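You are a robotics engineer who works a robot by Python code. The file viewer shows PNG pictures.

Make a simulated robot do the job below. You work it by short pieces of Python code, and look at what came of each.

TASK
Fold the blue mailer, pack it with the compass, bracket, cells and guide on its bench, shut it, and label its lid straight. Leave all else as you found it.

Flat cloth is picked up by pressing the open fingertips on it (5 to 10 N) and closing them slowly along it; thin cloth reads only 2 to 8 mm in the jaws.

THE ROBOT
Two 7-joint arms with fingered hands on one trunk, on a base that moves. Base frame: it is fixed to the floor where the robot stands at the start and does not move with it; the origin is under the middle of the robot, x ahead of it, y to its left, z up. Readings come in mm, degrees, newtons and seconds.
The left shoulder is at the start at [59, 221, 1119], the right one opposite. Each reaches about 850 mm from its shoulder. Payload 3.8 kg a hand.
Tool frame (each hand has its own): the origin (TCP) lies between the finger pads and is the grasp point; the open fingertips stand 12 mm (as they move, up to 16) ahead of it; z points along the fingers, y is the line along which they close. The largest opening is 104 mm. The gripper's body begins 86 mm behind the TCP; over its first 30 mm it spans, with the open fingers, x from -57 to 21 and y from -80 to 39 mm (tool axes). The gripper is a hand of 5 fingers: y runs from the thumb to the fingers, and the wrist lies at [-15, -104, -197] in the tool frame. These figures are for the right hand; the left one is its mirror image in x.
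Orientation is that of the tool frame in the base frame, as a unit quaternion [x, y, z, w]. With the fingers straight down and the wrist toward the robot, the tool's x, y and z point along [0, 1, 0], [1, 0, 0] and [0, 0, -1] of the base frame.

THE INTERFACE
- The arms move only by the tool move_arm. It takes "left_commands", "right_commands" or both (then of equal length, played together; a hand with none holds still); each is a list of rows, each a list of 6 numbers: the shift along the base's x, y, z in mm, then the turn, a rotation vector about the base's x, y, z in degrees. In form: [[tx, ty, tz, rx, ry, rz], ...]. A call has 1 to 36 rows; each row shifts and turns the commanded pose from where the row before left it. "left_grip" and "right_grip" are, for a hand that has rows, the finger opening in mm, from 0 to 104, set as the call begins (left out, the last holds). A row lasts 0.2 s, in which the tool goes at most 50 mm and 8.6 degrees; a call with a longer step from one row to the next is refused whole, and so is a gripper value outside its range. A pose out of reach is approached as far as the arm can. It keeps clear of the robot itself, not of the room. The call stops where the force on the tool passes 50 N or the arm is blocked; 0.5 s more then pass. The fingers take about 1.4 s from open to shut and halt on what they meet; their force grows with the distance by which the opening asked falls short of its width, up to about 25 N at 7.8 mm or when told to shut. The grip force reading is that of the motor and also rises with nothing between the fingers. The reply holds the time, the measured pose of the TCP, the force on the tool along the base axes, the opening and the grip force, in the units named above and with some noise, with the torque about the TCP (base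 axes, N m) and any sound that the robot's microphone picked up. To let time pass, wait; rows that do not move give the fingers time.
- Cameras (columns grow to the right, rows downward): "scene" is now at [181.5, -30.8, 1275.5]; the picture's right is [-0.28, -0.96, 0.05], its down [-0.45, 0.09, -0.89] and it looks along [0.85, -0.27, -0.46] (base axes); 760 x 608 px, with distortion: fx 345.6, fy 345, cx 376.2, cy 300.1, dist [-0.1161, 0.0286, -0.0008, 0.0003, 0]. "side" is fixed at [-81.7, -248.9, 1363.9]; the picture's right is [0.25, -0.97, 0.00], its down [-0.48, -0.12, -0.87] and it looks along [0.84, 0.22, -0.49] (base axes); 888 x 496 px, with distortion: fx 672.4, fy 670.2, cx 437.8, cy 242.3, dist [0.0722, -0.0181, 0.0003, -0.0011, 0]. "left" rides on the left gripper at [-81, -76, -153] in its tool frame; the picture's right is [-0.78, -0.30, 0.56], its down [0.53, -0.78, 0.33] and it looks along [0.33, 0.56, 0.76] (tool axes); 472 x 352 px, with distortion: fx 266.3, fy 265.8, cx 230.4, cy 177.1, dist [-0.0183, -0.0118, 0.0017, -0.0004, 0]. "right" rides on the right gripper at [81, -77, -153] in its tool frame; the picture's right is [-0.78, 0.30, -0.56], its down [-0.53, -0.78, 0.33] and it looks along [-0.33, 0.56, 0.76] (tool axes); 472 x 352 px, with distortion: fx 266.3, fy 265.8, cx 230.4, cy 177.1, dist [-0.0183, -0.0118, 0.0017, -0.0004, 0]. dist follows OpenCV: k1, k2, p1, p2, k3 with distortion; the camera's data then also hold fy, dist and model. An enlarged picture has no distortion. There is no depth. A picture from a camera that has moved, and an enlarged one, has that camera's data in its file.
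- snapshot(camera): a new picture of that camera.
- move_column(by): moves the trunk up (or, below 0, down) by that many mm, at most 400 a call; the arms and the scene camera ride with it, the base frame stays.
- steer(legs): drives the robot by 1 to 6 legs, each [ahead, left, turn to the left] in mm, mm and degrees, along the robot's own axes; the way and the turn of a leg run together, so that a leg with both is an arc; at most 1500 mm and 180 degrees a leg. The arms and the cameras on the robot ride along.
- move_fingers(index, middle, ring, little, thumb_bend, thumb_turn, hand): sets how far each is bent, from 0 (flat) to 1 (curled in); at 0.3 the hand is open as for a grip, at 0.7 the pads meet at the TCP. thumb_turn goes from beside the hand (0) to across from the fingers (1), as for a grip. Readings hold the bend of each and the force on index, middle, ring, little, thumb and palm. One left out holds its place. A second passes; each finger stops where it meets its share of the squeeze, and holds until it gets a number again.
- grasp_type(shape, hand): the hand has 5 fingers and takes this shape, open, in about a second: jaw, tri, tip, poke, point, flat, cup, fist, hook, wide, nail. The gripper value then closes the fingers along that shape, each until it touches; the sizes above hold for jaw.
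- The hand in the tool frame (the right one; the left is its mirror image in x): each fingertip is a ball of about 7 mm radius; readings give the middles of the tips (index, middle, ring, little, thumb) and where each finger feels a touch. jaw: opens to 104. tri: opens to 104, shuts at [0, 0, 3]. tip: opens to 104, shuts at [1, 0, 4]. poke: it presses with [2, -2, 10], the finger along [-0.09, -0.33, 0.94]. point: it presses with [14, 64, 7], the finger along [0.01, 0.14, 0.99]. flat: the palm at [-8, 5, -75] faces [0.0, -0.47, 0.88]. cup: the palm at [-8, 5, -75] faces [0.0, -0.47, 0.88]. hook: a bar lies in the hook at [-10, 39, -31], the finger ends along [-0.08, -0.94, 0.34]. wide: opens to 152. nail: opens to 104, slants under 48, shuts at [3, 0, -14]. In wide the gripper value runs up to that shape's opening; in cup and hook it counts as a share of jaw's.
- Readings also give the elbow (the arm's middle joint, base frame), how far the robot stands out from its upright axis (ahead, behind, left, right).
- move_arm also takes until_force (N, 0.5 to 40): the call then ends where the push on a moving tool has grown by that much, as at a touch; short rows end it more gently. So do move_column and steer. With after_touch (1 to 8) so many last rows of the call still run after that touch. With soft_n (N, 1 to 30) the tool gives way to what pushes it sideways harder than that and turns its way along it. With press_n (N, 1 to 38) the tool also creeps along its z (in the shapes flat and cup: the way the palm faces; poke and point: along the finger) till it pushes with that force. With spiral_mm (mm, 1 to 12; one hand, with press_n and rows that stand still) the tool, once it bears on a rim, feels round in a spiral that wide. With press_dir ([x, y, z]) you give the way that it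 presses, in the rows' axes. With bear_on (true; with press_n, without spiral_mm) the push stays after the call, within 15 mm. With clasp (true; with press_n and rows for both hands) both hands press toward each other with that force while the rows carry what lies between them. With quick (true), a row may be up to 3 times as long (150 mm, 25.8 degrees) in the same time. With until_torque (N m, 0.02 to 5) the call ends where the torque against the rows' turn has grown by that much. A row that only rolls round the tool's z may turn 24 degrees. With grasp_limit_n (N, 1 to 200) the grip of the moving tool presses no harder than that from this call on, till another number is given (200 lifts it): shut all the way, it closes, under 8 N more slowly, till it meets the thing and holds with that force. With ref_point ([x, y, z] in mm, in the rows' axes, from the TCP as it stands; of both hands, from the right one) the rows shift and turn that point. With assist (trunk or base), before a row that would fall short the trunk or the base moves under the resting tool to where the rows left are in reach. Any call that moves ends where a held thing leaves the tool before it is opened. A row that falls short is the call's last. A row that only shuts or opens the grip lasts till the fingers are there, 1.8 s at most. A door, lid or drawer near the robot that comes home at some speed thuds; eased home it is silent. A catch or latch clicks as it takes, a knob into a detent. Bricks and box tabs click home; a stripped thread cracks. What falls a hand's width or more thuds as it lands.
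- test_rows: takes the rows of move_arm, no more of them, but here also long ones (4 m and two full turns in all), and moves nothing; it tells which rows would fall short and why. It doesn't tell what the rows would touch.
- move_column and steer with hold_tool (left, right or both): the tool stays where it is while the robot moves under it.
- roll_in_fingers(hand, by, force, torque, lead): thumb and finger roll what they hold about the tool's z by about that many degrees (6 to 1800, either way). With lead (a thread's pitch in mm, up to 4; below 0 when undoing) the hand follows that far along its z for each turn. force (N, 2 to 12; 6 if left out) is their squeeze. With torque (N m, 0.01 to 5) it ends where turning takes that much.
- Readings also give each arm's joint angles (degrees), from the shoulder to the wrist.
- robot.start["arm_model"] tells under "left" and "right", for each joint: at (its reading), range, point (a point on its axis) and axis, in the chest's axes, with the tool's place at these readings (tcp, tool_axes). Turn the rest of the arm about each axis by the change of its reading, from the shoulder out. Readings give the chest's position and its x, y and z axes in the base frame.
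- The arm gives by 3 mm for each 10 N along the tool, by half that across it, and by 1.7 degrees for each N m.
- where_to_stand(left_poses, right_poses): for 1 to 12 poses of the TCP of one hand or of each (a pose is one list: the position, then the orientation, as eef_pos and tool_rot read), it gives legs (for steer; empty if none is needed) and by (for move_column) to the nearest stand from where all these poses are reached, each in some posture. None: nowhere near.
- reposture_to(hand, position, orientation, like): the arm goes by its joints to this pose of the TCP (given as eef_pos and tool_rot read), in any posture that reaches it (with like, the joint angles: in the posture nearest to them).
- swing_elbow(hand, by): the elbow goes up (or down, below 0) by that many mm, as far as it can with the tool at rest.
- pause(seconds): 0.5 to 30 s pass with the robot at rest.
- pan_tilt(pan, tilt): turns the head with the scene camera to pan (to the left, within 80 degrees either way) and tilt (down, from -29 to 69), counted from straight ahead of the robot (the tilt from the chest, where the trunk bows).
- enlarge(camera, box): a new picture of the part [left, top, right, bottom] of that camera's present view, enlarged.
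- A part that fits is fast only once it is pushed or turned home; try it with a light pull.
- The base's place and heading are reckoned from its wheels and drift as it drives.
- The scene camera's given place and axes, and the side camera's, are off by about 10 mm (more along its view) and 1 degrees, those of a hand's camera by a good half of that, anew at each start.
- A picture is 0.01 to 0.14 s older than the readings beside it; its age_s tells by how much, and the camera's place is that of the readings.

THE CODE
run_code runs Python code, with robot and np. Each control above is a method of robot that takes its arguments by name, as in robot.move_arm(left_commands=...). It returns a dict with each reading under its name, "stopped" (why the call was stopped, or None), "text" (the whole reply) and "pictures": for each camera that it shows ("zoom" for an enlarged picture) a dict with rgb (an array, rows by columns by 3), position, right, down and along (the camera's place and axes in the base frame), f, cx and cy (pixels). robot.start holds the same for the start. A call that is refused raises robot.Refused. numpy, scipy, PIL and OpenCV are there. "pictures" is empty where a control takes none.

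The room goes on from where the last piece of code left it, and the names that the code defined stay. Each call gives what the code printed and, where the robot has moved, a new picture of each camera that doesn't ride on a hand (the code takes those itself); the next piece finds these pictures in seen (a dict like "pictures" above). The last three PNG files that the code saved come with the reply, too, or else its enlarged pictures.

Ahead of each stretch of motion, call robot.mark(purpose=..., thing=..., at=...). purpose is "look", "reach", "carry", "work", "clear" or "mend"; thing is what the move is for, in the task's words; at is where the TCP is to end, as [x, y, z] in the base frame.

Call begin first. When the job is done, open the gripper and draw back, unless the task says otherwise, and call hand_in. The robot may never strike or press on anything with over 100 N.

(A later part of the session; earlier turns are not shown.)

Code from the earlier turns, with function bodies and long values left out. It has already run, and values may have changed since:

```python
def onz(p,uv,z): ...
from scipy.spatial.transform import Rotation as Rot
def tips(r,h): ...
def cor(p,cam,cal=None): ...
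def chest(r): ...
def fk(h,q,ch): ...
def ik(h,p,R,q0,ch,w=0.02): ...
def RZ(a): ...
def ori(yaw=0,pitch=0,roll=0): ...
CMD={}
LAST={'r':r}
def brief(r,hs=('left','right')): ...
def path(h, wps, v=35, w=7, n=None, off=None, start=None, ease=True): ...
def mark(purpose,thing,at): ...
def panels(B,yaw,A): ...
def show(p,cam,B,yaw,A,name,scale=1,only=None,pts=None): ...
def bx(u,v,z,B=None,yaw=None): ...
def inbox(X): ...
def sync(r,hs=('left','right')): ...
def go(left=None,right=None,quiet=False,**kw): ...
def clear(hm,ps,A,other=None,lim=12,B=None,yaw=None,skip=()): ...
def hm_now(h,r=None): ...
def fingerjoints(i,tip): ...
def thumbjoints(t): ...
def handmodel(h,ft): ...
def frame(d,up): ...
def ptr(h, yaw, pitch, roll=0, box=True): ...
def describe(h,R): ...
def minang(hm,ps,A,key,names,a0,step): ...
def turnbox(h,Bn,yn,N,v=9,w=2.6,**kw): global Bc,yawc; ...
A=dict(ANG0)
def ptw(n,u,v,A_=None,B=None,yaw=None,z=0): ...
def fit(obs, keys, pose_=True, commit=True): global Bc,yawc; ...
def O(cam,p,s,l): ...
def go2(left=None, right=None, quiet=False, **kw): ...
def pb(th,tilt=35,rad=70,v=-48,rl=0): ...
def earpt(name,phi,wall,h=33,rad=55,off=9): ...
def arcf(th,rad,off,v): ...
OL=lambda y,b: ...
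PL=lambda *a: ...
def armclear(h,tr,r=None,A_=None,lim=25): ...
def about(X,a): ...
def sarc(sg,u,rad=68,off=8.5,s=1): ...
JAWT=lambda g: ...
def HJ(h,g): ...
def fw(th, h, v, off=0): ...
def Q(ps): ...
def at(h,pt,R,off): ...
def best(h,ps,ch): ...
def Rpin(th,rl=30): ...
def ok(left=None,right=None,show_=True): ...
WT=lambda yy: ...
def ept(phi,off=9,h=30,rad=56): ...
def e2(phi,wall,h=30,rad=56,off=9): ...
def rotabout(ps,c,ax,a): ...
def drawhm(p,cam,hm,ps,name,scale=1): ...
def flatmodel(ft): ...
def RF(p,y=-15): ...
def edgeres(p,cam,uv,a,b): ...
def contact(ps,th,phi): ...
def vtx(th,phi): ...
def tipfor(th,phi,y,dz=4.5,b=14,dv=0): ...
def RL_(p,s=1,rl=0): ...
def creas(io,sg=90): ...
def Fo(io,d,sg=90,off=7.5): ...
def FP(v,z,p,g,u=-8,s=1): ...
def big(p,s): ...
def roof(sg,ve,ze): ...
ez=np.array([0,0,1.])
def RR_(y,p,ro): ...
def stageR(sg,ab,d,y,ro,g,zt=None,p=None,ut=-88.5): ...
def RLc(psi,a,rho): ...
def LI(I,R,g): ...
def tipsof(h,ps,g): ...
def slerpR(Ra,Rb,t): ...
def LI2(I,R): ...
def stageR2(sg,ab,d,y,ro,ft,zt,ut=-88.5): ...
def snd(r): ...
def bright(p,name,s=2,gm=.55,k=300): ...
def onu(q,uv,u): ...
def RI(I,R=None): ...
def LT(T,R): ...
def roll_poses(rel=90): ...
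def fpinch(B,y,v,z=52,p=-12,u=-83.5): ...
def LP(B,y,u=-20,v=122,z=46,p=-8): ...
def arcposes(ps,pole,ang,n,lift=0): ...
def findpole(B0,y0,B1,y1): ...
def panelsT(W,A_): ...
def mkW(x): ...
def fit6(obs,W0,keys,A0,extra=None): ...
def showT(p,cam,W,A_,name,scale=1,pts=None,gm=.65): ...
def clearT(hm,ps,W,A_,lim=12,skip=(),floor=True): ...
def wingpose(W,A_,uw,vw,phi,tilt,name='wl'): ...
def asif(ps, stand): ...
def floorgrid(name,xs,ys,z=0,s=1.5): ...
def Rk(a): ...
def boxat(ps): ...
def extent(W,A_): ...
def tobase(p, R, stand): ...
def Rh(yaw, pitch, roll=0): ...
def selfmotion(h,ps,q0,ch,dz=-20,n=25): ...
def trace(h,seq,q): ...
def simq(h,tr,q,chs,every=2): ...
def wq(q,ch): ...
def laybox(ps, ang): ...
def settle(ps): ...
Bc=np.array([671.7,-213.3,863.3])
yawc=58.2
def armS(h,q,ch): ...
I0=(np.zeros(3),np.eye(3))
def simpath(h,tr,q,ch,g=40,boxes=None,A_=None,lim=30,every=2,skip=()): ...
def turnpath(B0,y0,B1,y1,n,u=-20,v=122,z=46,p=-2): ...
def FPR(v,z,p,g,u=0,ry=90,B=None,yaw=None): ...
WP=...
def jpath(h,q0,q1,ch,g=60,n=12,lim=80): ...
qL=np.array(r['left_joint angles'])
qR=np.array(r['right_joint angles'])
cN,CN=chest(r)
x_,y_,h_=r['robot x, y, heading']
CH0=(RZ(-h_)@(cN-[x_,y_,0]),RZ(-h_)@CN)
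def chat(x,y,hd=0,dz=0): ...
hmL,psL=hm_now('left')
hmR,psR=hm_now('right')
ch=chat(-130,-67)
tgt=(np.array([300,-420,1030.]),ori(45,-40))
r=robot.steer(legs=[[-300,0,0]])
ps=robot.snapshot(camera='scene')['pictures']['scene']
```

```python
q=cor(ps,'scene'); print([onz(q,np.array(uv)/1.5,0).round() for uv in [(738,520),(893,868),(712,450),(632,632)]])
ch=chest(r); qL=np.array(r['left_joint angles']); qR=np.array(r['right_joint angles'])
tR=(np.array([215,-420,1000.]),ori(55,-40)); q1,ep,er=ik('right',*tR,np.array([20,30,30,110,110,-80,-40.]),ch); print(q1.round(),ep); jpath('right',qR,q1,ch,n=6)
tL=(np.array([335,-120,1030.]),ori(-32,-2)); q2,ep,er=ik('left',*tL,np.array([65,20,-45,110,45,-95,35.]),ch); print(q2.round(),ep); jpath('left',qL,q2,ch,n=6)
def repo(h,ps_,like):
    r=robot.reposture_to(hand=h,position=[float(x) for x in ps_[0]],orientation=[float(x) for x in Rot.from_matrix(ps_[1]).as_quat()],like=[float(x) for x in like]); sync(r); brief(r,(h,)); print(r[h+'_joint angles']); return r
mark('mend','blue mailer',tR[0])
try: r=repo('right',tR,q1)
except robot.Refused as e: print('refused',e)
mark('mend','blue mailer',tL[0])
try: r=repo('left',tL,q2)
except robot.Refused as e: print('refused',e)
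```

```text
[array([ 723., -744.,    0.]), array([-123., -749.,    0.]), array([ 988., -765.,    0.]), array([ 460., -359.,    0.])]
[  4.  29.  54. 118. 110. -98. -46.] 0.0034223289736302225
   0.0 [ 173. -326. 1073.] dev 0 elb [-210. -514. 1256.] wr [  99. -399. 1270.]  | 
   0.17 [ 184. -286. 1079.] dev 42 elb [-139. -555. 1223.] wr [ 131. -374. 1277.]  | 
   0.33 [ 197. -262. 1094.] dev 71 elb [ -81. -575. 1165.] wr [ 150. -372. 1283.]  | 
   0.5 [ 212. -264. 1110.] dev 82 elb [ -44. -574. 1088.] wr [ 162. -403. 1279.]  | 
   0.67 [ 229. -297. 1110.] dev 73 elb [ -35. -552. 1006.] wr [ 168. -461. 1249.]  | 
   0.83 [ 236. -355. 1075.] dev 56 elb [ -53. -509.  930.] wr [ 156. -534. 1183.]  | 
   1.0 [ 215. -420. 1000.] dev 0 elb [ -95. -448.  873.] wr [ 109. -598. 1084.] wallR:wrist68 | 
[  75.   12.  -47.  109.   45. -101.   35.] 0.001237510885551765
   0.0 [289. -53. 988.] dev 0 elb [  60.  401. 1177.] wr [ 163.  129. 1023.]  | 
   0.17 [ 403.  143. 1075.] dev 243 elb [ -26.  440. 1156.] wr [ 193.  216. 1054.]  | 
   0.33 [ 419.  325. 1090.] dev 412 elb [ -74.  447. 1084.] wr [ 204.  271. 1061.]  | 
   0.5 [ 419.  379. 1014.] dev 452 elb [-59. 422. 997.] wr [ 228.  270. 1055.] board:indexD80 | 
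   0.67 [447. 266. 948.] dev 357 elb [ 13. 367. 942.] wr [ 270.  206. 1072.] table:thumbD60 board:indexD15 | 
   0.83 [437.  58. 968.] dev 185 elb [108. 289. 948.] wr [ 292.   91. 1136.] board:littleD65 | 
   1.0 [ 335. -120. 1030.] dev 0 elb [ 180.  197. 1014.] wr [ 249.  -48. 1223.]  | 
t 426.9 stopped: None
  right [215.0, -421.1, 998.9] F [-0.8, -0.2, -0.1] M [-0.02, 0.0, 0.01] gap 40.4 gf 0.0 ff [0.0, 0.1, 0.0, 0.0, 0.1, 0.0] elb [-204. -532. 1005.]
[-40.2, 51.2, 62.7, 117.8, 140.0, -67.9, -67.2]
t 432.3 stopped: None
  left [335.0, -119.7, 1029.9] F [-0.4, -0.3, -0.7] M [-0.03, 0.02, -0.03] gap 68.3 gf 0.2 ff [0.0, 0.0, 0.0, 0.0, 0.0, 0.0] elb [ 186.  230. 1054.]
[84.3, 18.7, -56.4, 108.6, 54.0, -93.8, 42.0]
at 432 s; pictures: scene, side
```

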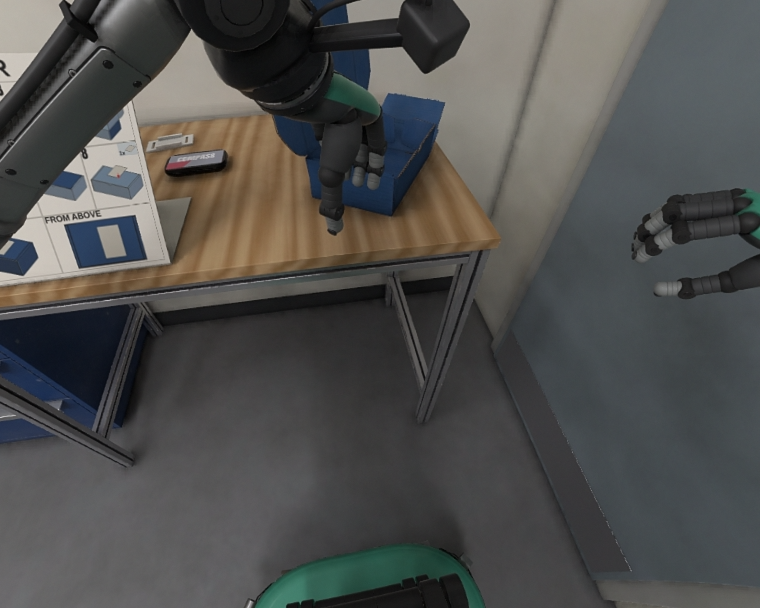

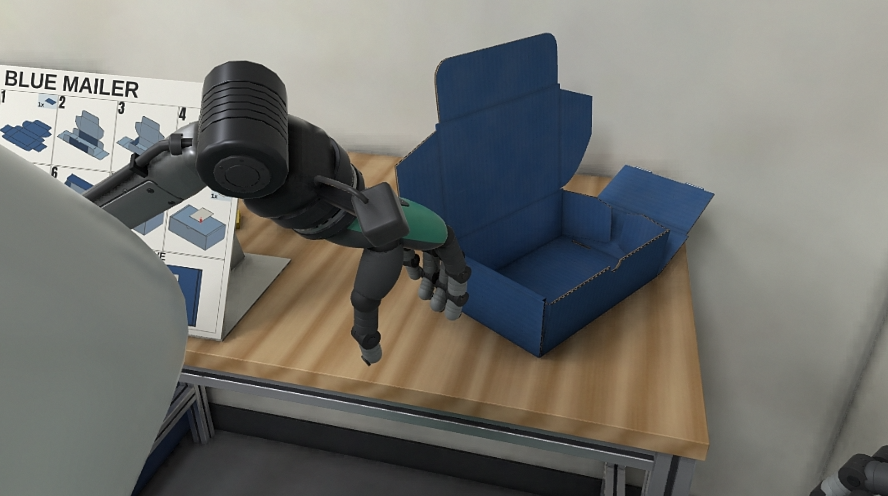

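```python
psL=CMD['left']; psR=CMD['right']
for d in (100,140,165): print(d,clear(HJ('left',104),(psL[0]+[d,0,0],psL[1]),A,None,70),'|',clear(HJ('right',40),(psR[0]+[d,0,0],psR[1]),A,None,70))
Bt=np.array([578,-160,863.3]); yt=-11
trT,bxs=turnpath(Bc,yawc,Bt,yt,16,u=-32)
st=(10,-65); ch=chat(*st)
app=path('left',[(trT[0][0]+ez*85,trT[0][1]),trT[0]],start=(psL[0]+[162,0,0],psL[1]),v=30)
q=simpath('left',app,np.array(r['left_joint angles']),ch,50,every=1)
q=simpath('left',trT,q,ch,30,bxs,every=4,skip=('sl','il','efl','ebl','base'))
print([np.round(panels(B,y,A)['base'][0][:,:2].min(0)) for B,y in bxs[::2]])
q=np.array(r['right_joint angles'])
tr=path('right',[FPR(-250,45,-70,50,-160,84,Bt,yt),FPR(-250,45,-70,50,-8,84,Bt,yt)]+[FPR(v,z,p,g,-8,84,Bt,yt) for v,z,p,g in WP[2:]],start=(psR[0]+[162,0,0],psR[1]),v=40,w=8)
q=simpath('right',tr,q,ch,50,[(Bt,yt)]*len(tr),skip=('sr','ir','efr','ebr'))
```

```text
100  | wallR:wrist67
140 wl:littleM65 | wallR:wrist67
165 lid:littleD59 tuck:littleM69 wl:littleM53 | wallR:wrist67
   0 [ 505. -128. 1028.] [ 85.  17. -57. 105.  53. -92.  41.] 0.0 elb [ 347.  220. 1058.]  | 
   1 [ 521. -144. 1024.] [ 86.  14. -58. 100.  52. -90.  40.] 0.0 elb [ 351.  205. 1061.]  | 
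   2 [ 538. -162. 1015.] [ 86.  11. -60.  94.  51. -88.  38.] 0.0 elb [ 353.  188. 1062.]  | 
   3 [ 551. -176.  997.] [ 85.   9. -62.  90.  49. -85.  37.] 0.0 elb [ 353.  176. 1058.]  | 
   4 [ 551. -176.  971.] [ 83.  10. -63.  91.  47. -83.  38.] 0.0 elb [ 350.  180. 1044.] sl:thumbD29 il:middleD30 | 
   5 [ 551. -176.  944.] [ 80.  10. -65.  91.  45. -80.  39.] 0.0 elb [ 346.  184. 1032.] efl:thumbD21 sl:thumbD20 il:indexD21 | 
   6 [ 551. -176.  921.] [ 78.  11. -66.  91.  43. -78.  39.] 0.0 elb [ 342.  186. 1021.] efl:thumbD21 sl:thumbD20 il:littleD19 | 
   7 [ 551. -176.  909.] [ 77.  11. -67.  91.  42. -77.  39.] 0.0 elb [ 340.  188. 1016.] efl:thumbD21 ebl:littleM28 sl:thumbD20 il:littleM17 | 
   0 [ 551. -176.  909.] [ 77.  11. -67.  91.  42. -77.  39.] 0.0 elb [ 340.  188. 1016.]  | 
   4 [ 555. -144.  909.] [ 76.  18. -64.  92.  55. -70.  18.] 0.0 elb [ 333.  223. 1014.]  | 
   8 [ 561. -105.  909.] [ 75.  23. -59.  88.  73. -70. -12.] 0.0 elb [ 326.  246. 1014.]  | 
   12 [566. -66. 909.] [ 76.  23. -56.  79.  87. -77. -40.] 0.0 elb [ 327.  249. 1018.]  | 
   16 [570. -34. 909.] [ 78.  21. -54.  68.  94. -87. -61.] 0.0 elb [ 333.  241. 1027.]  | board:fore24
[array([ 523., -347.]), array([ 521., -353.]), array([ 518., -358.]), array([ 517., -358.]), array([ 516., -351.]), array([ 517., -337.]), array([ 519., -317.]), array([ 500., -303.]), array([ 477., -298.])]
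   0 [ 375. -417.  987.] [-38.  52.  57. 115. 143. -68. -72.] 0.0 elb [ -42. -529.  997.]  | 
   2 [ 370. -403.  937.] [-28.  48.  40. 105. 150. -77. -87.] 0.0 elb [ -26. -515.  962.]  | 
   4 [ 368. -392.  883.] [-12.  44.  21.  88. 154. -92. -98.] 0.0 elb [  15. -494.  919.]  | 
   6 [ 443. -407.  881.] [ 10.  45.   9.  70. 151. -95. -96.] 0.0 elb [  97. -493.  913.] table:thumbD21 | 
   8 [ 519. -419.  883.] [  37.   41.   -2.   44.  143. -102.  -97.] 0.0 elb [ 193. -475.  934.]  | 
   10 [ 528. -363.  936.] [ 29.  41.   0.  67. 145. -88. -89.] 0.0 elb [ 166. -475.  919.] table:thumb30 | 
   12 [ 543. -289.  955.] [ 28.  38.  -3.  79. 141. -76. -85.] 0.0 elb [ 167. -464.  908.]  | 
   14 [ 545. -273.  952.] [ 32.  46.  -9.  87. 131. -70. -76.] 0.0 elb [ 170. -490.  936.]  | 
   16 [ 546. -266.  948.] [ 40.  51. -17.  91. 120. -68. -64.] 0.0 elb [ 184. -507.  967.]  | 
   18 [ 547. -257.  943.] [ 51.  52. -27.  94. 107. -73. -51.] 0.0 elb [ 210. -506.  991.]  | 
   20 [ 547. -257.  937.] [ 62.  49. -36.  93.  94. -81. -42.] 0.0 elb [ 241. -494. 1011.]  | 
   22 [ 548. -257.  922.] [ 70.  44. -45.  91.  84. -91. -36.] 0.0 elb [ 271. -473. 1025.]  | 
   24 [ 547. -274.  886.] [ 64.  47. -44.  91.  85. -85. -41.] 0.0 elb [ 251. -486. 1011.] base:middleD3 table:middleD6 |
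at 432 s; pictures: none, as the robot has not moved
```

```python
mark('reach','blue mailer',trT[0][0])
r=robot.grasp_type(shape='jaw',hand='left'); sync(r)
r=robot.steer(legs=[[162,0,0]]); sync(r); print(r['robot x, y, heading'],r['stopped'])
app=path('left',[(trT[0][0]+ez*85,trT[0][1]),(trT[0][0]+ez*55,trT[0][1])],v=30)
if ok(left=app):
    r=go(left=app,left_grip=50)
    ps=robot.snapshot(camera='scene')['pictures']['scene']; pl=robot.snapshot(camera='left')['pictures']['left']
    show(ps,'scene',Bc,yawc,A,'a.png',1.5,pts=tips(r,'left')); show(pl,'left',Bc,yawc,A,'c.png',2,pts=tips(r,'left'))
```

```text
[9.7, -64.0, 0.5] None
6 rows: every row is in reach
t 437.3 stopped: None
  left [550.0, -177.9, 964.1] F [0.4, 0.4, -0.4] M [0.05, -0.01, -0.02] gap 50.2 gf 0.1 ff [0.1, 0.0, 0.0, 0.0, 0.0, 0.0] elb [ 350.  182. 1039.]
  right [373.8, -420.8, 1000.5] F [-0.1, -0.1, 0.4] M [0.0, -0.04, 0.0] gap 40.4 gf 0.0 ff [0.0, 0.1, 0.0, 0.0, 0.0, 0.1] elb [ -44. -528. 1006.]
  extra {"left joints allow a turn about the tool's z of": [100.0, -100.0]}
at 437 s; pictures: scene, side, a.png, c.png
```

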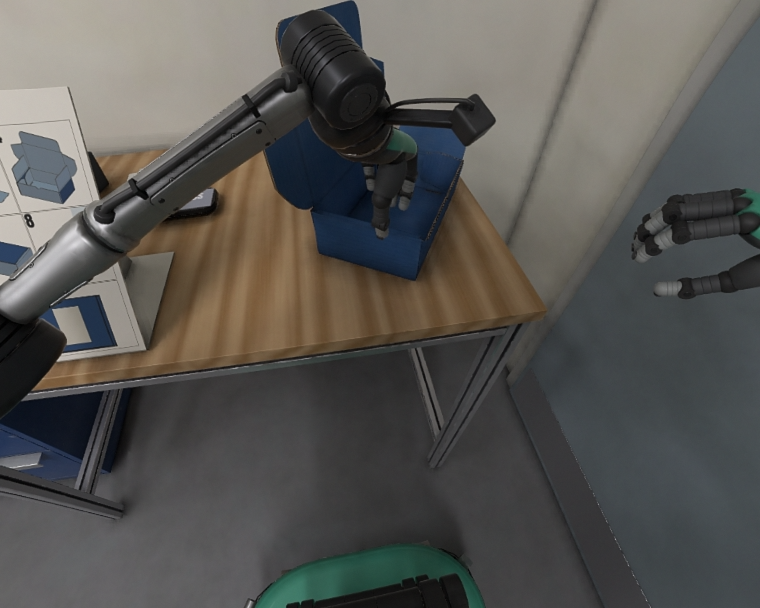

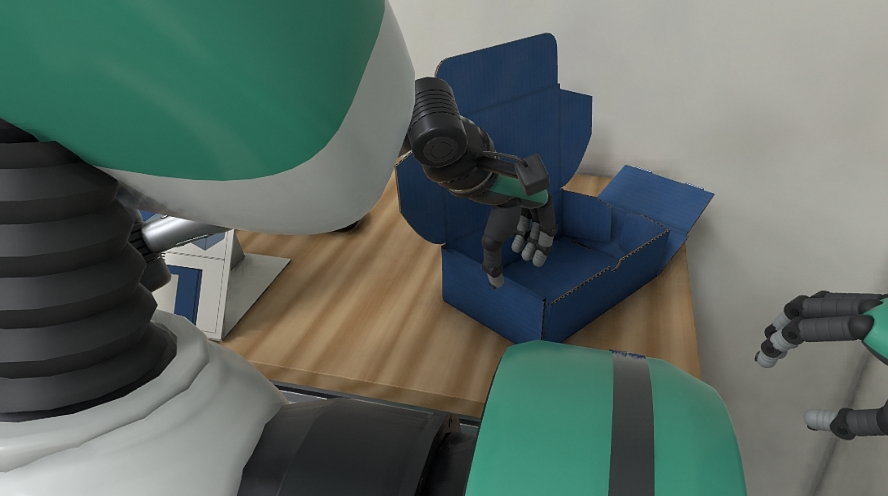

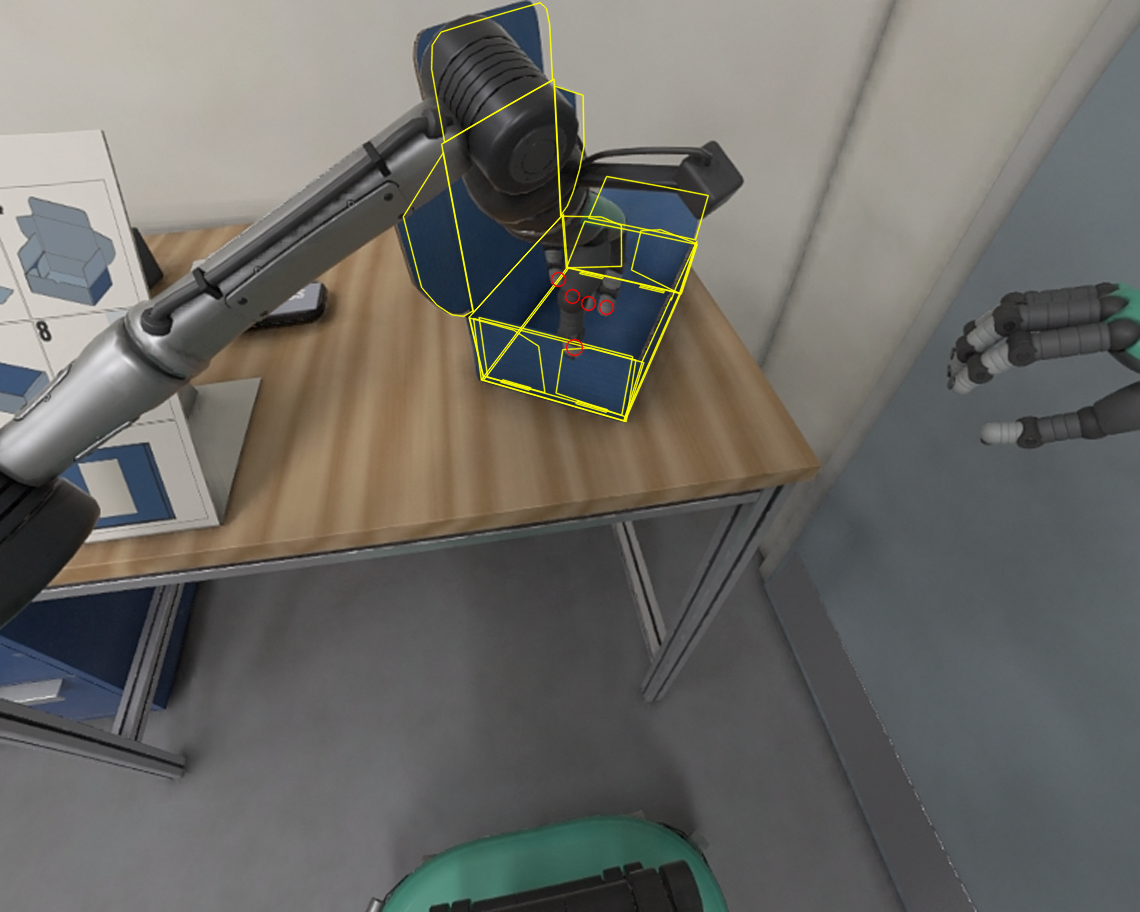

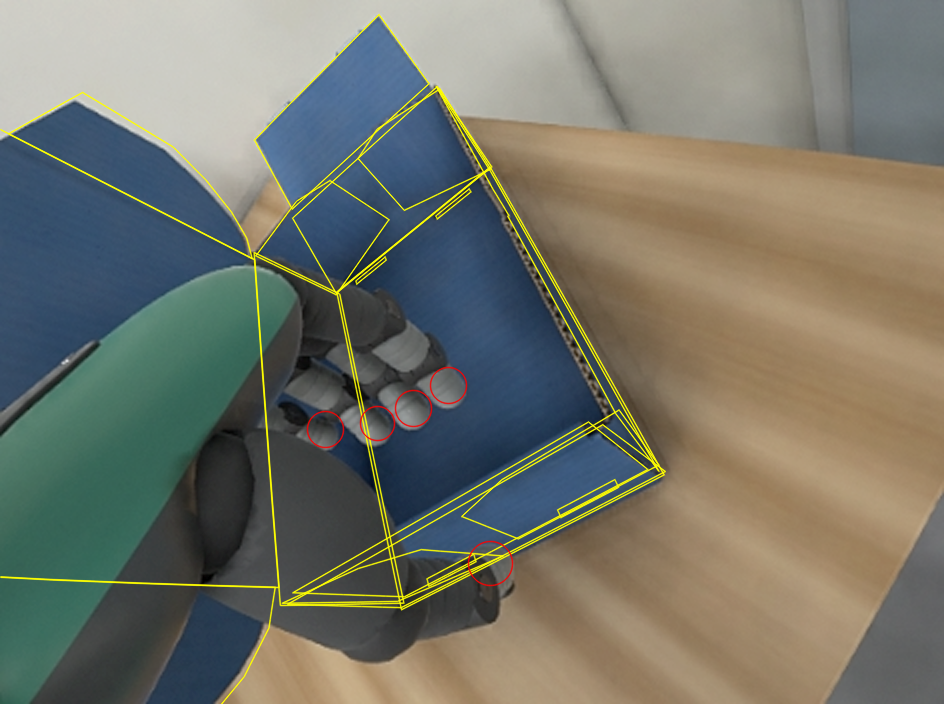

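```python
trT,bxs=turnpath(Bc,yawc,Bt,yt,18,u=-32,v=123)
r=go(left=path('left',[trT[0]],v=20),quiet=True)
r=robot.move_arm(left_commands=[[0]*6],left_grip=0,grasp_limit_n=20); sync(r); brief(r,('left',)); CMD['left']=trT[0]
if 4<r['left_finger_gap']<16 and ok(left=trT[1:]):
    mark('carry','blue mailer',trT[-1][0])
    r=go(left=trT[1:10]); B,y=bxs[9]
    ps=robot.snapshot(camera='scene')['pictures']['scene']; pl=robot.snapshot(camera='left')['pictures']['left']
    show(ps,'scene',B,y,A,'a.png',1.5,pts=tips(r,'left')); show(pl,'left',B,y,A,'c.png',2,pts=tips(r,'left'))
```

```text
left off by [-2.   1.4  3.1]
t 441.8 stopped: None
  left [548.6, -174.6, 912.3] F [0.8, 0.0, 0.1] M [0.0, 0.01, -0.07] gap 2.5 gf 20.4 ff [12.5, 3.4, 0.0, 2.6, 18.4, 0.0] elb [ 341.  189. 1014.]
  extra {'left_mean force': [0.14, -0.05, 0.21], 'left_touch': [[-7.2, 3.7, 5.3], [11.0, 3.3, 3.0], None, [42.7, 3.2, -11.3], [-1.5, -5.2, 3.1]], 'right_mean force': [-0.03, 0.15, 0.19], "left joints allow a turn about the tool's z of": [100.0, -100.0]}
at 442 s; pictures: scene, side
```

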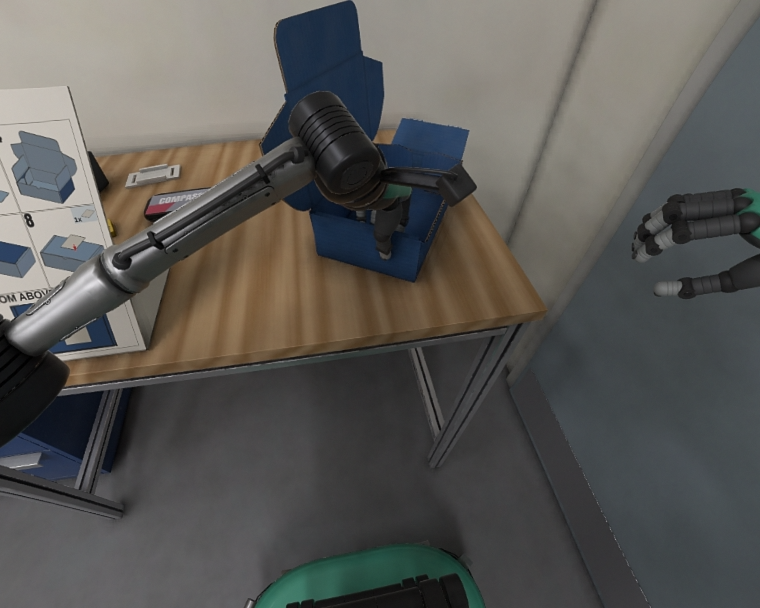

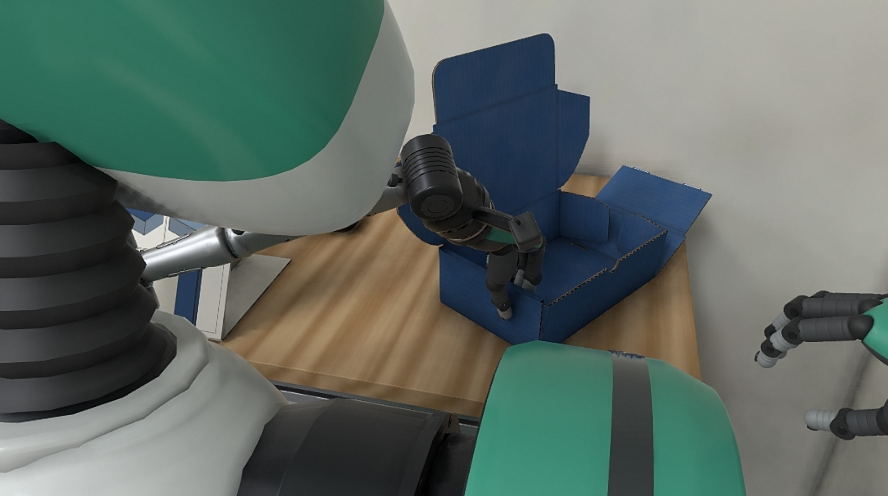

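```python
sync(r); off=CMD['left'][0]-trT[0][0]
trT2=[(p+off*[0,0,1]+off*[1,1,0]*max(0,1-i/6),R) for i,(p,R) in enumerate(trT)]
if ok(left=trT2[1:]):
    mark('carry','blue mailer',trT[-1][0])
    r=go(left=trT2[1:10]); B,y=bxs[9]
    ps=robot.snapshot(camera='scene')['pictures']['scene']; pl=robot.snapshot(camera='left')['pictures']['left']
    show(ps,'scene',B,y,A,'a.png',1.5,pts=tips(r,'left')); show(pl,'left',B,y,A,'c.png',2,pts=tips(r,'left'))
```

```text
18 rows: every row is in reach
left off by [ 1.  -0.4 -2.8]
t 444.0 stopped: None
  left [561.2, -104.7, 910.3] F [0.4, 0.5, 2.8] M [-0.04, 0.0, 0.08] gap 1.8 gf 19.7 ff [15.5, 3.6, 0.1, 0.1, 18.9, 0.1] elb [ 328.  246. 1014.]
  right [373.6, -420.7, 1000.5] F [0.1, -0.6, 0.3] M [-0.02, 0.01, 0.01] gap 40.4 gf 0.0 ff [0.0, 0.1, 0.0, 0.0, 0.1, 0.0] elb [ -44. -528. 1006.]
  extra {'left_touch': [[-7.2, 5.3, 5.2], [9.9, 2.9, 2.6], None, None, [-1.1, -6.5, 2.8]], "left joints allow a turn about the tool's z of": [80.0, -170.0]}
at 444 s; pictures: scene, side, a.png, c.png
```

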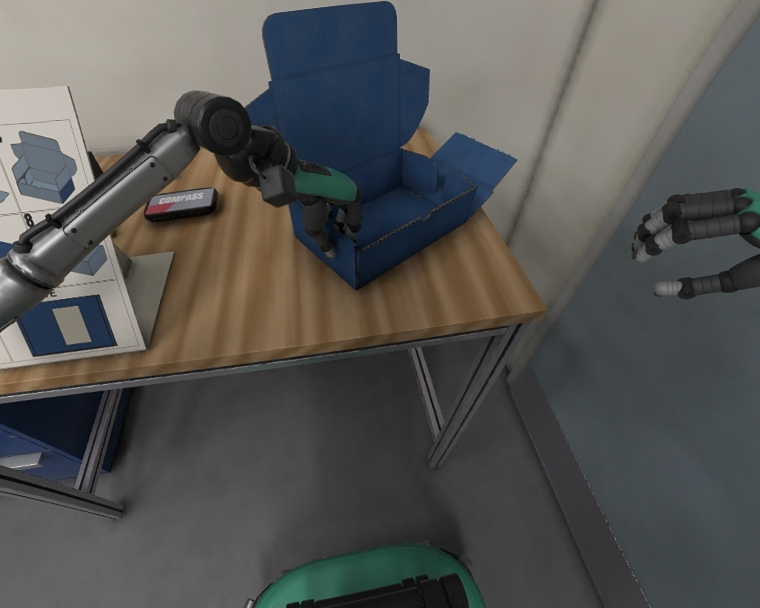

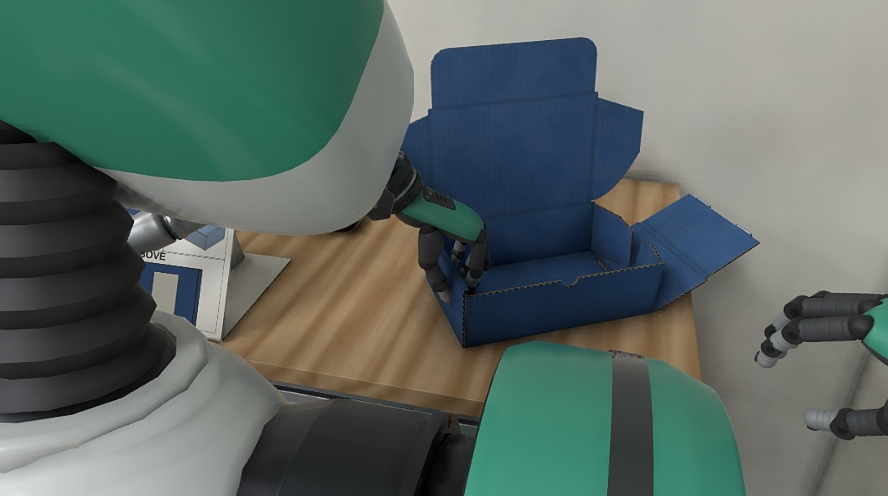

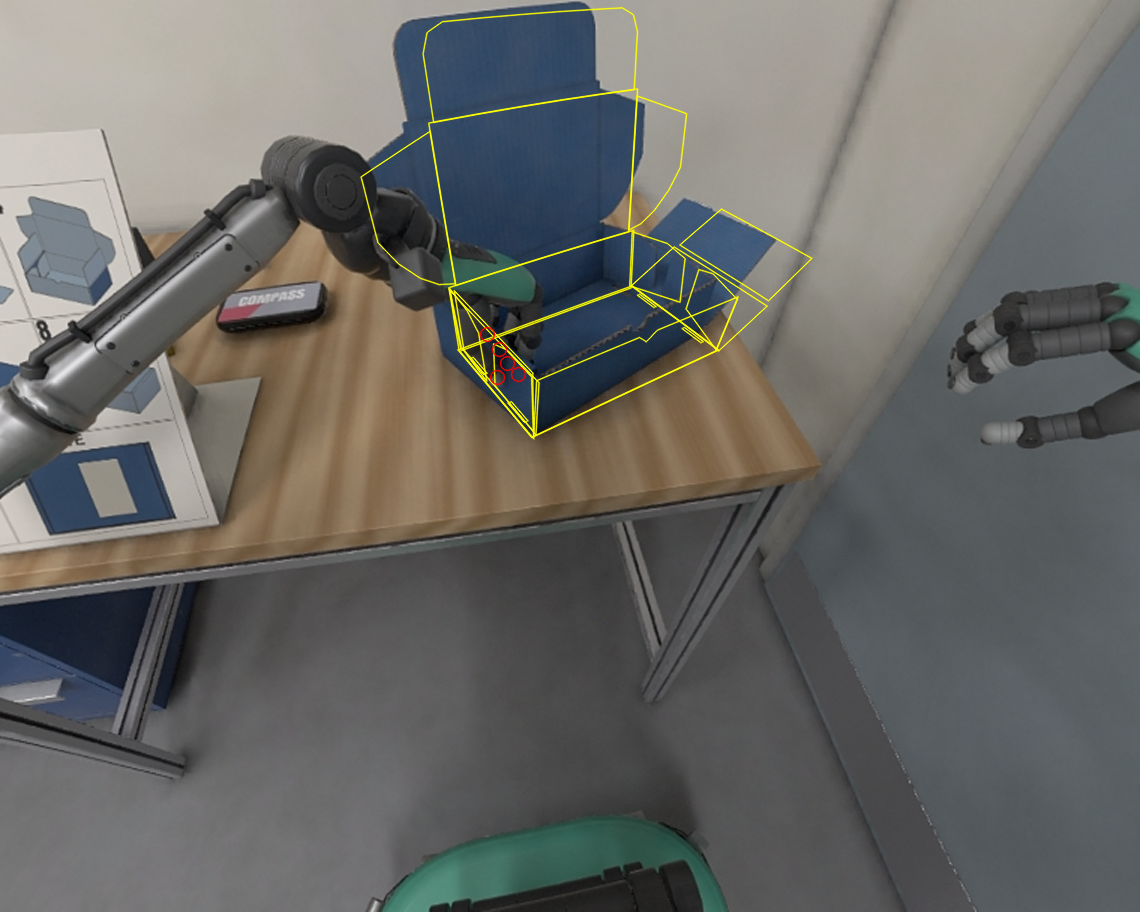

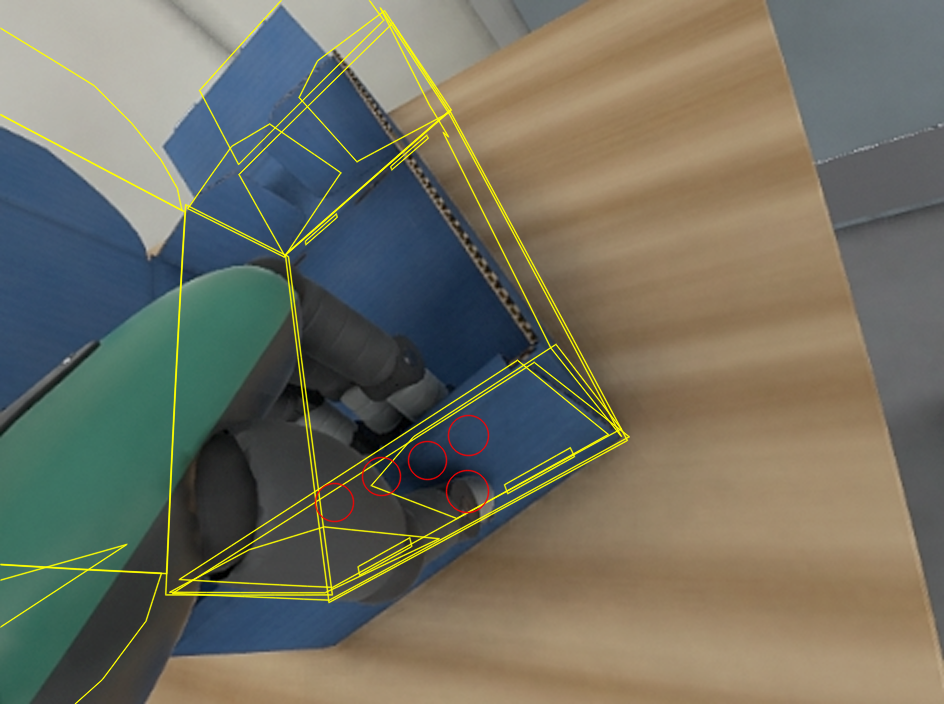

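```python
tr=[(p*[1,1,0]+ez*(913.5+min(i+1,2)*1.0),R) for i,(p,R) in enumerate(trT[10:])]
if ok(left=tr):
    r=go(left=tr,grasp_limit_n=25); B,y=bxs[-1]; print(r['left_joint angles'])
    ps=robot.snapshot(camera='scene')['pictures']['scene']; pl=robot.snapshot(camera='left')['pictures']['left']; pr=robot.snapshot(camera='right')['pictures']['right']
    show(ps,'scene',B,y,A,'a.png',1.5,pts=tips(r,'left')); show(pl,'left',B,y,A,'c.png',2,pts=tips(r,'left')); show(pr,'right',B,y,A,'b.png',2)
```

```text
9 rows: every row is in reach
t 446.3 stopped: None
  left [569.6, -32.5, 916.3] F [0.3, 0.3, -0.9] M [0.03, 0.03, 0.07] gap 1.3 gf 25.2 ff [17.7, 4.0, 0.6, 1.1, 23.4, 0.0] elb [ 335.  246. 1029.]
  right [374.0, -420.7, 1000.4] F [0.4, -0.6, 0.6] M [-0.02, -0.01, -0.01] gap 40.4 gf 0.1 ff [0.0, 0.0, 0.0, 0.0, 0.0, 0.0] elb [ -44. -528. 1006.]
  extra {'left_touch': [[-5.9, 4.1, 5.2], [10.6, 3.1, 3.0], [25.4, 1.5, -0.7], [42.3, -0.8, -12.8], [0.1, -5.1, 3.5]], "left joints allow a turn about the tool's z of": [50.0, -220.0]}
[78.6, 22.2, -54.8, 69.9, 95.4, -86.9, -59.7]
at 446 s; pictures: scene, side, a.png, c.png, b.png
```

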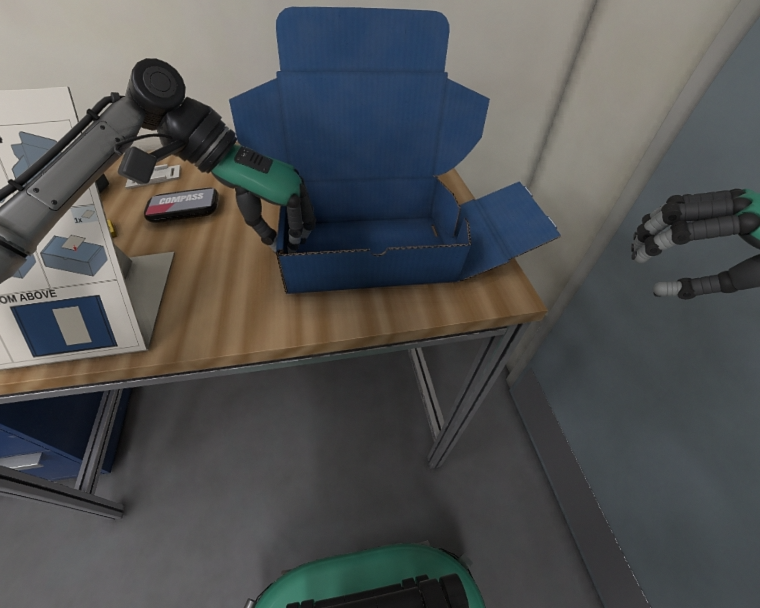

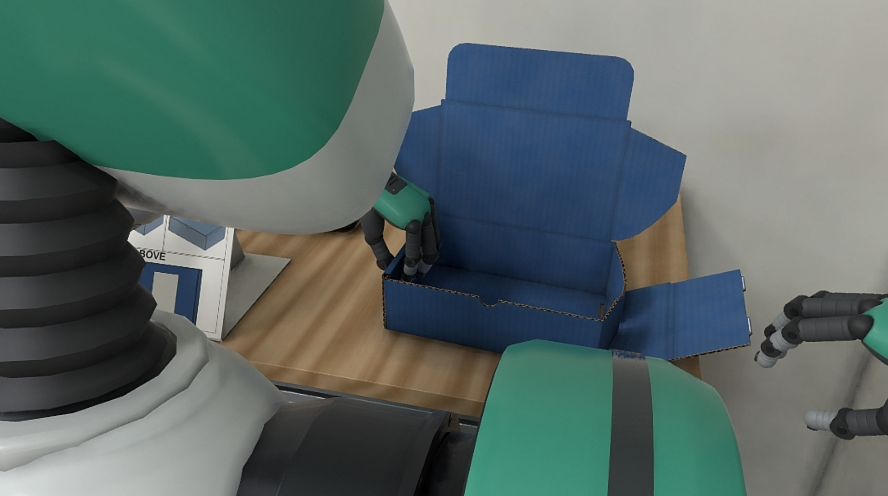

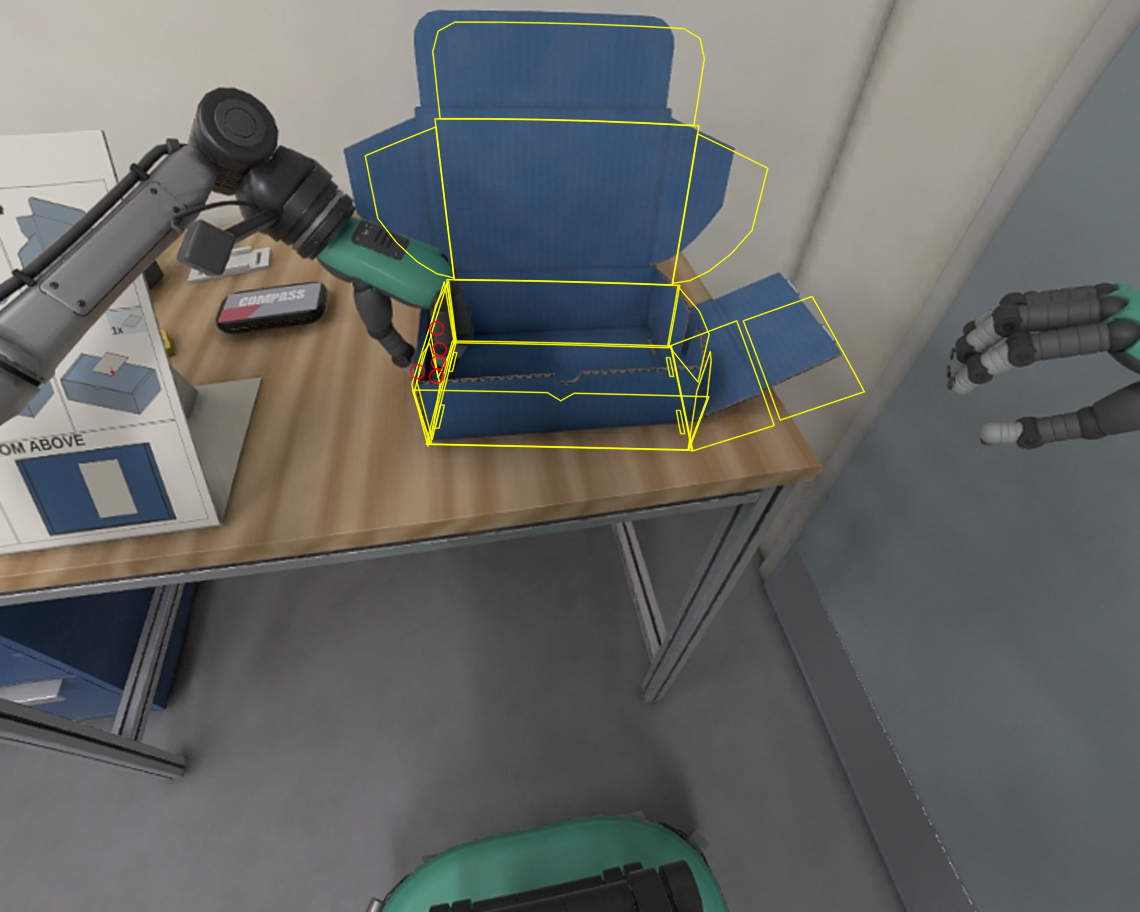

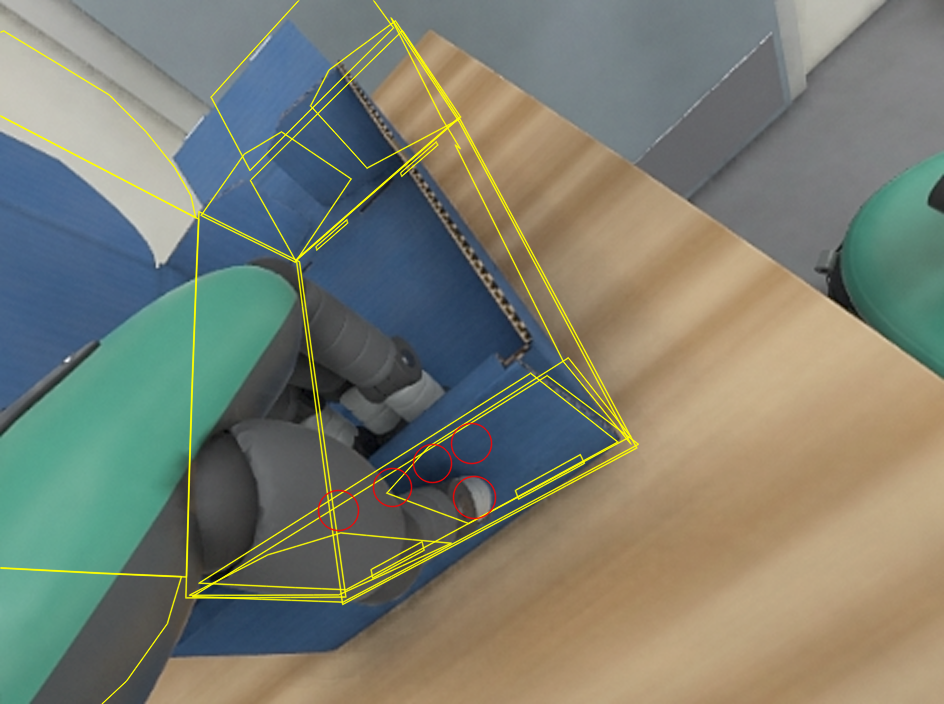

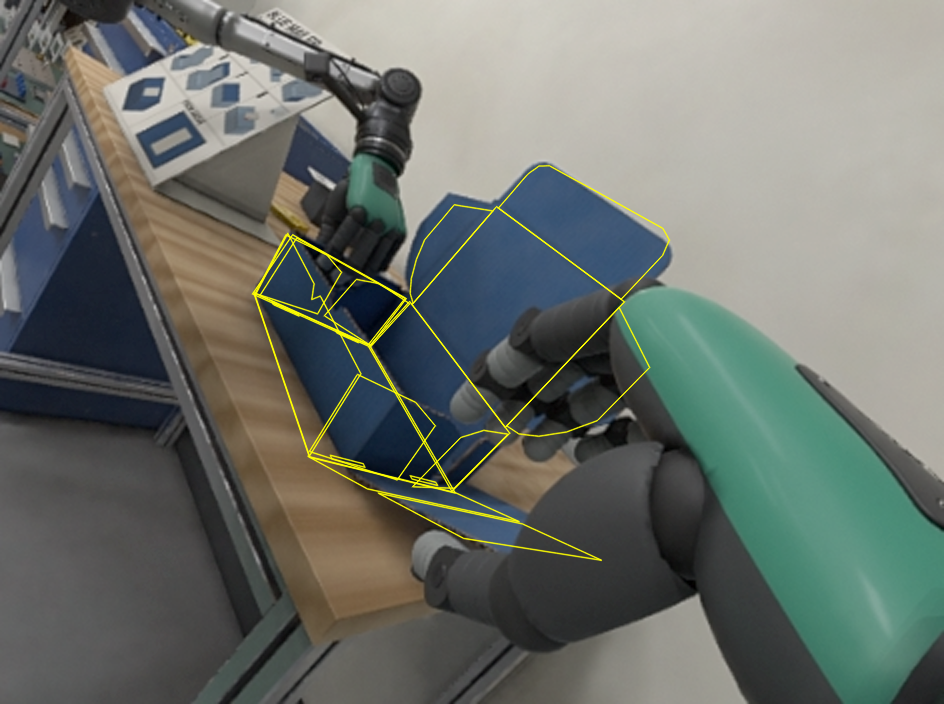

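```python
psd=seen['side']
Bc=np.array([595,-155,863.3]); yawc=-3
obs=O('scene',ps,1.5,[(432,440,'base',-79,125.5),(779,273,'ir',74,-284),(841,353,'ir',-74,-284),(344,149,'wl',280,182),(734,149,'wr',280,-182),(416,108,'lid',309.5,114.5),(672,108,'lid',309.5,-114.5)])
obs+=O('left',pl,2,[(290,18,'ir',-74,-284),(173,158,'ir',74,-284),(337,62,'front',-156,-122.5),(160,266,'back',156,-122.5),(632,442,'sl',-80,125.5),(335,650,'sl',80,125.5)])
obs+=O('side',psd,1,[(384,328,'sl',-80,125.5),(383,276,'sl',-80,203),(741,270,'ir',74,-284),(750,345,'ir',-74,-284),(686,156,'wr',280,-182),(604,320,'front',-156,-122.5)])
fit(obs,['sr','lid','wl','wr','front'])
def ANCH(z,g=76,v=96,u=-25,p=6): return (bx(u,v,z),ori(yawc-90,p))
tr=path('left',[ANCH(22)],v=15)
for x in tr: print(inbox(x[0]).round() if inbox.__code__.co_argcount<=3 else '',clear(HJ('left',76),x,A,None,30))
armclear('left',tr[-1:],lim=60)
st=LAST['r']; ch=chest(st); q=np.array(st['right_joint angles'])
trR=path('right',[FPR(-250,45,-70,50,-160,84),FPR(-250,45,-70,50,-8,84)]+[FPR(v,z,p,g,-8,84) for v,z,p,g in WP[2:]],v=40,w=8)
q=simpath('right',trR,q,ch,50,skip=('sr','ir','efr','ebr')); ok(right=trR)
```

```text
fit [ 601.5 -155.7  863.3] -3.7 {'sr': np.float64(26.9), 'lid': np.float64(0.9), 'wl': np.float64(-7.1), 'wr': np.float64(9.2), 'front': np.float64(84.7)} res [-2.3 -1.8  0.6 -1.2 -0.2  1.   1.8  2.2 -1.  -0.2 -2.7  5.  -4.3  1.9  1.1 -0.9  0.5 -1.   0.8  2.   1.4 -0.8 -5.   2.   1.5 -1.7  4.5  4.2  2.4
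  2.2  1.2 -0.7  0.8 -0.1 -0.9  0.4 -2.1  0.5]
[-38. 117.  48.] front:indexD26 efl:thumbD30 sl:thumbD28
[-34. 112.  41.] base:middleD27 front:indexD30 efl:thumb24 sl:thumb22 il:thumb27 table:middleD29
[-30. 105.  33.] base:middleD16 efl:thumb13 sl:thumb11 il:thumb15 table:middleD19
[-27.  99.  26.] base:middleD8 efl:thumb4 ebl:thumbD28 sl:thumb1 il:thumb5 table:middleD11
[-25.  96.  22.] base:middleD3 efl:thumb-0 ebl:thumbD25 sl:thumb-4 il:thumb0 table:middleD6
arm ['0:board:forearm52']
   0 [ 374. -420.  990.] [-38.  51.  59. 115. 143. -70. -71.] 0.0 elb [ -40. -529.  998.]  | 
   2 [ 380. -416.  945.] [-27.  53.  40. 102. 151. -79. -86.] 0.0 elb [  -8. -529.  975.]  | 
   4 [ 399. -413.  897.] [ -2.  50.  16.  80. 154. -95. -95.] 0.0 elb [  61. -515.  936.]  | 
   6 [ 468. -415.  881.] [  27.   44.   -0.   54.  147. -106.  -95.] 0.0 elb [ 161. -488.  926.] table:thumbD28 | 
   8 [ 546. -420.  881.] [  60.   42.  -40.   19.  161. -112. -106.] 5.4 elb [ 263. -464.  987.]  | 
   9 [ 575. -416.  889.] [  66.   37.  -40.   11.  156. -112. -106.] 12.1 elb [ 286. -447. 1001.] table:thumbD30 | 
   10 [ 577. -391.  918.] [  69.   36.  -45.   13.  161. -112. -104.] 1.7 elb [ 294. -442. 1008.] table:thumbD19 | 
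   12 [ 581. -321.  952.] [ 53.  44. -34.  51. 161. -89. -97.] 0.0 elb [ 240. -477.  974.]  | 
   14 [ 583. -275.  954.] [ 53.  48. -37.  65. 154. -77. -92.] 0.0 elb [ 232. -491.  983.]  | ir:fore49
   16 [ 583. -269.  950.] [ 60.  52. -43.  72. 143. -72. -82.] 0.0 elb [ 234. -504. 1010.]  | 
   18 [ 583. -258.  946.] [ 69.  53. -50.  77. 129. -71. -71.] 0.0 elb [ 246. -506. 1034.]  | 
   20 [ 583. -256.  940.] [ 77.  51. -57.  79. 115. -74. -60.] 0.0 elb [ 264. -497. 1055.]  | 
   22 [ 583. -256.  932.] [ 85.  47. -64.  79. 103. -80. -51.] 0.0 elb [ 286. -480. 1073.]  | 
   24 [ 585. -269.  892.] [ 85.  45. -69.  78.  97. -81. -50.] 0.0 elb [ 292. -472. 1069.] base:middleD8 table:middleD11 | 
   25 [ 585. -272.  886.] [ 83.  47. -67.  77.  99. -79. -53.] 0.0 elb [ 286. -478. 1063.] base:middleD3 table:middleD6 | 
26 rows: right hand would fall short: row 9, 10 (row 9: joint 6 at its end (1 is at the shoulder); short by 19.0 mm and 0.0 degrees; another posture of the arm reaches the last pose; with assist the robot looks for a place from which the rows are in reach)
at 446 s; pictures: scene, side
```

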